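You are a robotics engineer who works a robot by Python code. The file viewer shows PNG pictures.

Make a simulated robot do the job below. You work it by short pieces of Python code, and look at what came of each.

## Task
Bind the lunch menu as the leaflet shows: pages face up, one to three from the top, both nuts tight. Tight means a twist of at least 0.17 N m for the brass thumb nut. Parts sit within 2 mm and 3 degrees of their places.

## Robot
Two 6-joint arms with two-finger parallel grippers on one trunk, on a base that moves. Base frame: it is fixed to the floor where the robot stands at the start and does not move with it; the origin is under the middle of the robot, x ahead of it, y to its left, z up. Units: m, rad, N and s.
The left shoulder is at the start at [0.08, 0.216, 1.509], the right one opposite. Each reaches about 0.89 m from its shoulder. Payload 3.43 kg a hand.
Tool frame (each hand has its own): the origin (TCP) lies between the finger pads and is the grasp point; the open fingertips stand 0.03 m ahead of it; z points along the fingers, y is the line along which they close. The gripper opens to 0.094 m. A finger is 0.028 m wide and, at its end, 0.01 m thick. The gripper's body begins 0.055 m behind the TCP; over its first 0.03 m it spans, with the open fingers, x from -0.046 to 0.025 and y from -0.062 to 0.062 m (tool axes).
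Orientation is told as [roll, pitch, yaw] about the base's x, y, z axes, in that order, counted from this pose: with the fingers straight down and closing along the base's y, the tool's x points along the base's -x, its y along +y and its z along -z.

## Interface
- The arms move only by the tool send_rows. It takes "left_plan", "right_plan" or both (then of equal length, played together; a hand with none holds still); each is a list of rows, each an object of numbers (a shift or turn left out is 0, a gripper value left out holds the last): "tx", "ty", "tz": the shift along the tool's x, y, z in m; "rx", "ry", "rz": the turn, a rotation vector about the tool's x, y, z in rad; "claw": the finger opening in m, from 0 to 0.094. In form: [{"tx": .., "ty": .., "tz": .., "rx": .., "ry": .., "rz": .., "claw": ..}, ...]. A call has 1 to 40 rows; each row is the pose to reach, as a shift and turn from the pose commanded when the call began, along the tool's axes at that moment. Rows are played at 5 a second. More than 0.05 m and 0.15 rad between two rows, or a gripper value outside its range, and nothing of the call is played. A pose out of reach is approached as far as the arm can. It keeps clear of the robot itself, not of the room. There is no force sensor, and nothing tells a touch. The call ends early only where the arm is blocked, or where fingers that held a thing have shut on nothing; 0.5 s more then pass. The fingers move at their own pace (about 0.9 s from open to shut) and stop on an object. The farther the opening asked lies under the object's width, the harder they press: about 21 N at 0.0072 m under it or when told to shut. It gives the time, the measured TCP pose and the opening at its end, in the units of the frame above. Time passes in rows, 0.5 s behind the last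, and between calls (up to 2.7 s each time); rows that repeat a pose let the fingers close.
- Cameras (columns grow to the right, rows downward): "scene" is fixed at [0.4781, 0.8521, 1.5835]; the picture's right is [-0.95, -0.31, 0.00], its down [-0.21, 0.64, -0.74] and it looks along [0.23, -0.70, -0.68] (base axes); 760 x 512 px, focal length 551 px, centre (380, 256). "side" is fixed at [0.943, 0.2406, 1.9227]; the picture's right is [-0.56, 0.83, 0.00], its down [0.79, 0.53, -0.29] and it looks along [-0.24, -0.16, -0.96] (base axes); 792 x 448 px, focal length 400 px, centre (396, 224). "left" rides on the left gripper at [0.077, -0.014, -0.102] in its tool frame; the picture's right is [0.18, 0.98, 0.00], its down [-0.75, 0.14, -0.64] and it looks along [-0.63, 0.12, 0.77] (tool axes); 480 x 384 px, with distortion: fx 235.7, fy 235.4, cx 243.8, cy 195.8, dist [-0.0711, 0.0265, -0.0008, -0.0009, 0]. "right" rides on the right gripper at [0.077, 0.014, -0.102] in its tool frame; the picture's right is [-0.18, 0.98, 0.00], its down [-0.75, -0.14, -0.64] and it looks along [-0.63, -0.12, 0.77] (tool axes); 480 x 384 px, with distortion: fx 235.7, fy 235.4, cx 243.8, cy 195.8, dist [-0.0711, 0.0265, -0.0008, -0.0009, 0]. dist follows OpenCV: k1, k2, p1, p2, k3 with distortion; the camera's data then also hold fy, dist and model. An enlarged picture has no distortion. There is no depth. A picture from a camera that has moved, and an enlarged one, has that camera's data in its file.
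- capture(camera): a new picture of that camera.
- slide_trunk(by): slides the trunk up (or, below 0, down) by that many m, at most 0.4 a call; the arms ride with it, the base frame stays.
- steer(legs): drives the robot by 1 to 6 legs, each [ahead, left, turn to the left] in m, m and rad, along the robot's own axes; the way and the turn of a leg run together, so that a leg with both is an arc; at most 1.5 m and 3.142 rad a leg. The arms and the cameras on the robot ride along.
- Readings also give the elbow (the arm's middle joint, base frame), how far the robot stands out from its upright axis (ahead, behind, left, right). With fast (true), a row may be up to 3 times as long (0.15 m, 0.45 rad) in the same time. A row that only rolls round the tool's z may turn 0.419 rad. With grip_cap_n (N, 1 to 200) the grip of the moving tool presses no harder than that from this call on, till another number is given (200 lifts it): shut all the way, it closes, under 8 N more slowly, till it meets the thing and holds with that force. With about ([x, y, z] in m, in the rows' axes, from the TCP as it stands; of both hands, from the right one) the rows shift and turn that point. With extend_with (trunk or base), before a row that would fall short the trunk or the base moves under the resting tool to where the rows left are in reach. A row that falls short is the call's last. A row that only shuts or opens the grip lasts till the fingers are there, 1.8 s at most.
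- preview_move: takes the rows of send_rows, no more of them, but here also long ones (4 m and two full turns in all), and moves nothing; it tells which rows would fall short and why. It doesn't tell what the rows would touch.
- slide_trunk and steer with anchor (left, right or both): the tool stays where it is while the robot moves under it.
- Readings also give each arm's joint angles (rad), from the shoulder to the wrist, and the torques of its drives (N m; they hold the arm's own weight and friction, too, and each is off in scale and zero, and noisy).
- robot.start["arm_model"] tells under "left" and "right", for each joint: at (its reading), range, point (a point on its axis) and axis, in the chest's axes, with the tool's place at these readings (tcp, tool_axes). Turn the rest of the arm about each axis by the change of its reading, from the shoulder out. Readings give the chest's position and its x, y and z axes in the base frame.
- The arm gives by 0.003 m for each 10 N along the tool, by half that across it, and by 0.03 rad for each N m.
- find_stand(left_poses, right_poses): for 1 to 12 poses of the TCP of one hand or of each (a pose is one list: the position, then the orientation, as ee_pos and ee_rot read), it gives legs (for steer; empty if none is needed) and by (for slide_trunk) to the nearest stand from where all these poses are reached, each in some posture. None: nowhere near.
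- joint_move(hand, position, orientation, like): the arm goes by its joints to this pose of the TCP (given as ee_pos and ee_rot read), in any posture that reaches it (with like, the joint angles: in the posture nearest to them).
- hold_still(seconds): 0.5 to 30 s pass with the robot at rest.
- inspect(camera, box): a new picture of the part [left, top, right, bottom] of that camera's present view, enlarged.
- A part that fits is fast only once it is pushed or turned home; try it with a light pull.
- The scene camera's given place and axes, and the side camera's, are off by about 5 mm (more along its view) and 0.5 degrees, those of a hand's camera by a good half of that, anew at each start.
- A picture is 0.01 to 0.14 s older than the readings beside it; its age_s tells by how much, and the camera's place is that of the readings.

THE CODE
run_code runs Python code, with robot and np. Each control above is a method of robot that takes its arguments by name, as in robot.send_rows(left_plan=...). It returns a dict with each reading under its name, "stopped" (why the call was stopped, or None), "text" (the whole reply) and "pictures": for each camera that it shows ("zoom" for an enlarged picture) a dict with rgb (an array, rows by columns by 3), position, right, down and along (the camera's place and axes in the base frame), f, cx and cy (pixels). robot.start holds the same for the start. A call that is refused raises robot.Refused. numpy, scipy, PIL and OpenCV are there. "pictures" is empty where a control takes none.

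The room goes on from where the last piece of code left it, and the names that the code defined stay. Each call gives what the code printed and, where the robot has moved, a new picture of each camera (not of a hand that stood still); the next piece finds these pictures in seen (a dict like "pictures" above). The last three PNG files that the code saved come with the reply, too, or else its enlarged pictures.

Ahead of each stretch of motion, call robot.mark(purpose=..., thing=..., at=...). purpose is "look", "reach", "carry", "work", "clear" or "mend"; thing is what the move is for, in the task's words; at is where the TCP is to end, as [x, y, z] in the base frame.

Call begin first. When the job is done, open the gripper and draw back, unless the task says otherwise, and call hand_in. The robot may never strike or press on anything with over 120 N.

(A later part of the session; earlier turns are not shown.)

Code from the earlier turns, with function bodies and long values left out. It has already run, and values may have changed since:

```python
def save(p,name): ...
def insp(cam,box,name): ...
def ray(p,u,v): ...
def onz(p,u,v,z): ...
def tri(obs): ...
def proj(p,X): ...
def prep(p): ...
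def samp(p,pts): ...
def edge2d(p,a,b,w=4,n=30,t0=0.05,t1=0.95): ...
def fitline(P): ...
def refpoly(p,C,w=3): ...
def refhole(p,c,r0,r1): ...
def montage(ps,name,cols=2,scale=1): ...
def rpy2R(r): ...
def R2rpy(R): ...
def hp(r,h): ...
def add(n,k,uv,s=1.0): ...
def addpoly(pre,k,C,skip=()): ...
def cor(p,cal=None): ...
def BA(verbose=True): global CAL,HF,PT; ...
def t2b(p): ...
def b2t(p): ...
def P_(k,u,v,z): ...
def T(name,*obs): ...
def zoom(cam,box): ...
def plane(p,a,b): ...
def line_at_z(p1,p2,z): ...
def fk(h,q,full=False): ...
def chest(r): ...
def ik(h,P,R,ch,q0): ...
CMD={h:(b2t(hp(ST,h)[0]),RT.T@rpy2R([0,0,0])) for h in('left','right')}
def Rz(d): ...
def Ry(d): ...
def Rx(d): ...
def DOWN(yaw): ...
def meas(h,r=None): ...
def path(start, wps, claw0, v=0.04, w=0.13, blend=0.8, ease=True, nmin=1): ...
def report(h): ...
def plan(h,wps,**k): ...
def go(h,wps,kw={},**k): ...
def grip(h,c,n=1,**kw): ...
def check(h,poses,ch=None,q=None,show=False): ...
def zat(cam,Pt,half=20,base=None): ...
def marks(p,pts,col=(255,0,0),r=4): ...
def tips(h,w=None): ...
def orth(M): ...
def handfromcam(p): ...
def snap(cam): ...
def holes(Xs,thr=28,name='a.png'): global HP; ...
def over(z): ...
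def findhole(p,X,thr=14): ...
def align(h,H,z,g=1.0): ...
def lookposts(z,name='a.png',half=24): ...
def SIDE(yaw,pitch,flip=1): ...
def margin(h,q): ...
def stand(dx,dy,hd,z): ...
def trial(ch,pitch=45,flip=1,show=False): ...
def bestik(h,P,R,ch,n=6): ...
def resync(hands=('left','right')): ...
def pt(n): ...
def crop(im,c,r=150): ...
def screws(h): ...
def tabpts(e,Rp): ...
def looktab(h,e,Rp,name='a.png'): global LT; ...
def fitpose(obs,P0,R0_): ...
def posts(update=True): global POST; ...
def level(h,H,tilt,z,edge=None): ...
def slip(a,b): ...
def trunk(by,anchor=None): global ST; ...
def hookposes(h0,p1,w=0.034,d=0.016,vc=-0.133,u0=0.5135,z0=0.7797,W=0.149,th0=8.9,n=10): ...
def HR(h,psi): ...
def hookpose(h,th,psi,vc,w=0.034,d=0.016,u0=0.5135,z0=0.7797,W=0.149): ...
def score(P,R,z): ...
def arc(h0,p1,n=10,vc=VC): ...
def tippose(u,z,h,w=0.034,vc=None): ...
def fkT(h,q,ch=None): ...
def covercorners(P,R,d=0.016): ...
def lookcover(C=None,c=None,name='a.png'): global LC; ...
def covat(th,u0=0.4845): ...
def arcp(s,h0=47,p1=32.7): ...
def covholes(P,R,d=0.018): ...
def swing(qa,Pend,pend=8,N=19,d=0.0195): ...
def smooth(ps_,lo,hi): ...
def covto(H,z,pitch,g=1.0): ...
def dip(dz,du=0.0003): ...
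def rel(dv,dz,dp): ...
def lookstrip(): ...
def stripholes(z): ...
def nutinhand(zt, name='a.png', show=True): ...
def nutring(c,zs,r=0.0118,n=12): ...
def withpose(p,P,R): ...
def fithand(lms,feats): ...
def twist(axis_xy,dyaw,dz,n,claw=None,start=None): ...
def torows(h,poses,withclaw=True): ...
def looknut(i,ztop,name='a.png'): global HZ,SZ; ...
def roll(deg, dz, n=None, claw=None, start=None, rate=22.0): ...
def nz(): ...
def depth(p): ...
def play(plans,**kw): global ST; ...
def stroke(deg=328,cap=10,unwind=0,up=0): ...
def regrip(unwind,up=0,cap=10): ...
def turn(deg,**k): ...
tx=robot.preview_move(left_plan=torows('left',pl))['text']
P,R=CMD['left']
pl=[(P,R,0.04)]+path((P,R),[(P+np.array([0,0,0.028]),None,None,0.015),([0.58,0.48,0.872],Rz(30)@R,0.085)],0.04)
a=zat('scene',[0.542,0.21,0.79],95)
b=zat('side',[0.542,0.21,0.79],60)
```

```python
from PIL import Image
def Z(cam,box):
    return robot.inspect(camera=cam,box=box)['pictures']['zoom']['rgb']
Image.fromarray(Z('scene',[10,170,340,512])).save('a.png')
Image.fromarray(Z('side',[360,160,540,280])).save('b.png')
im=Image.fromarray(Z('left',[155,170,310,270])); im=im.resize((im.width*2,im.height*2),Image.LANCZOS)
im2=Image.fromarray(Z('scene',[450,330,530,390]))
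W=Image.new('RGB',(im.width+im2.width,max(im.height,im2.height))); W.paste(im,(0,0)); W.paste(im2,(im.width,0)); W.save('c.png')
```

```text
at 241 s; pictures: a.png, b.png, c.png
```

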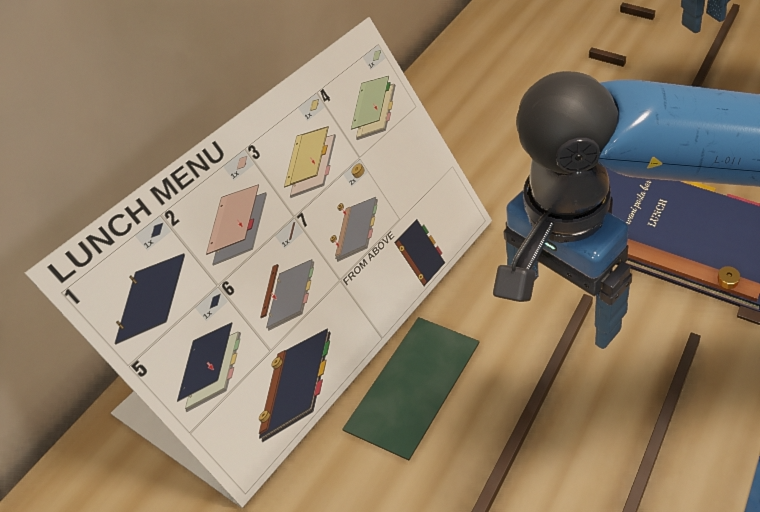

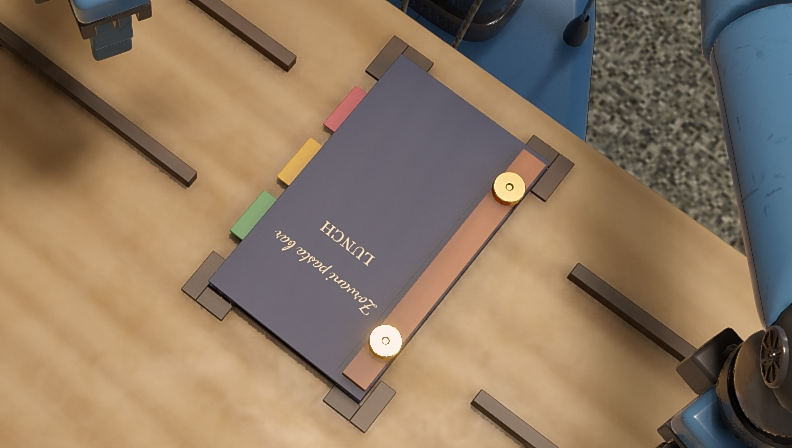

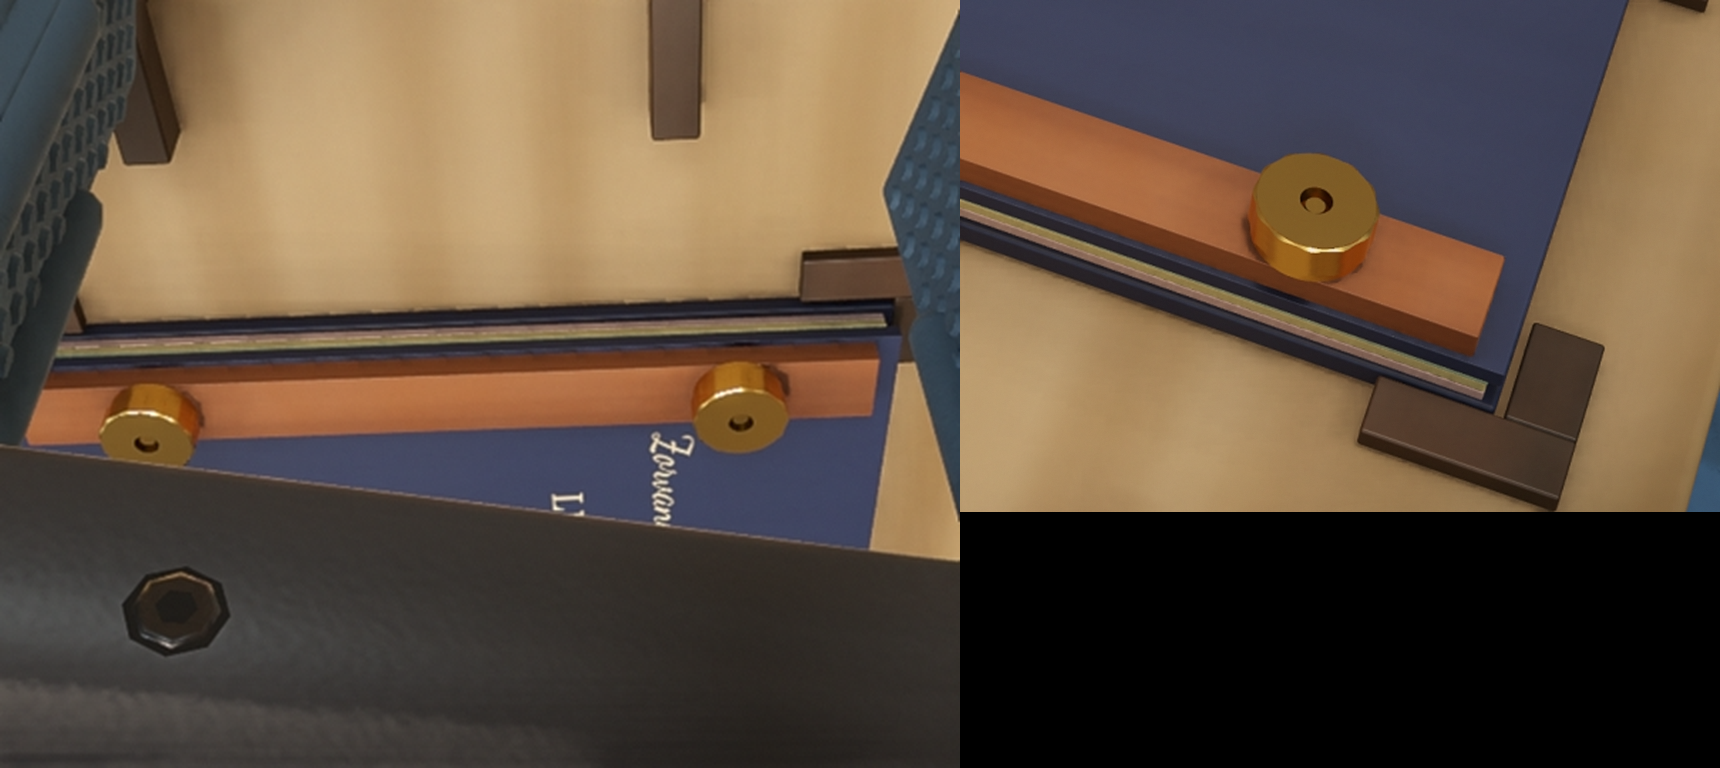

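Request:
hand_in()

```text
Handed in.
```

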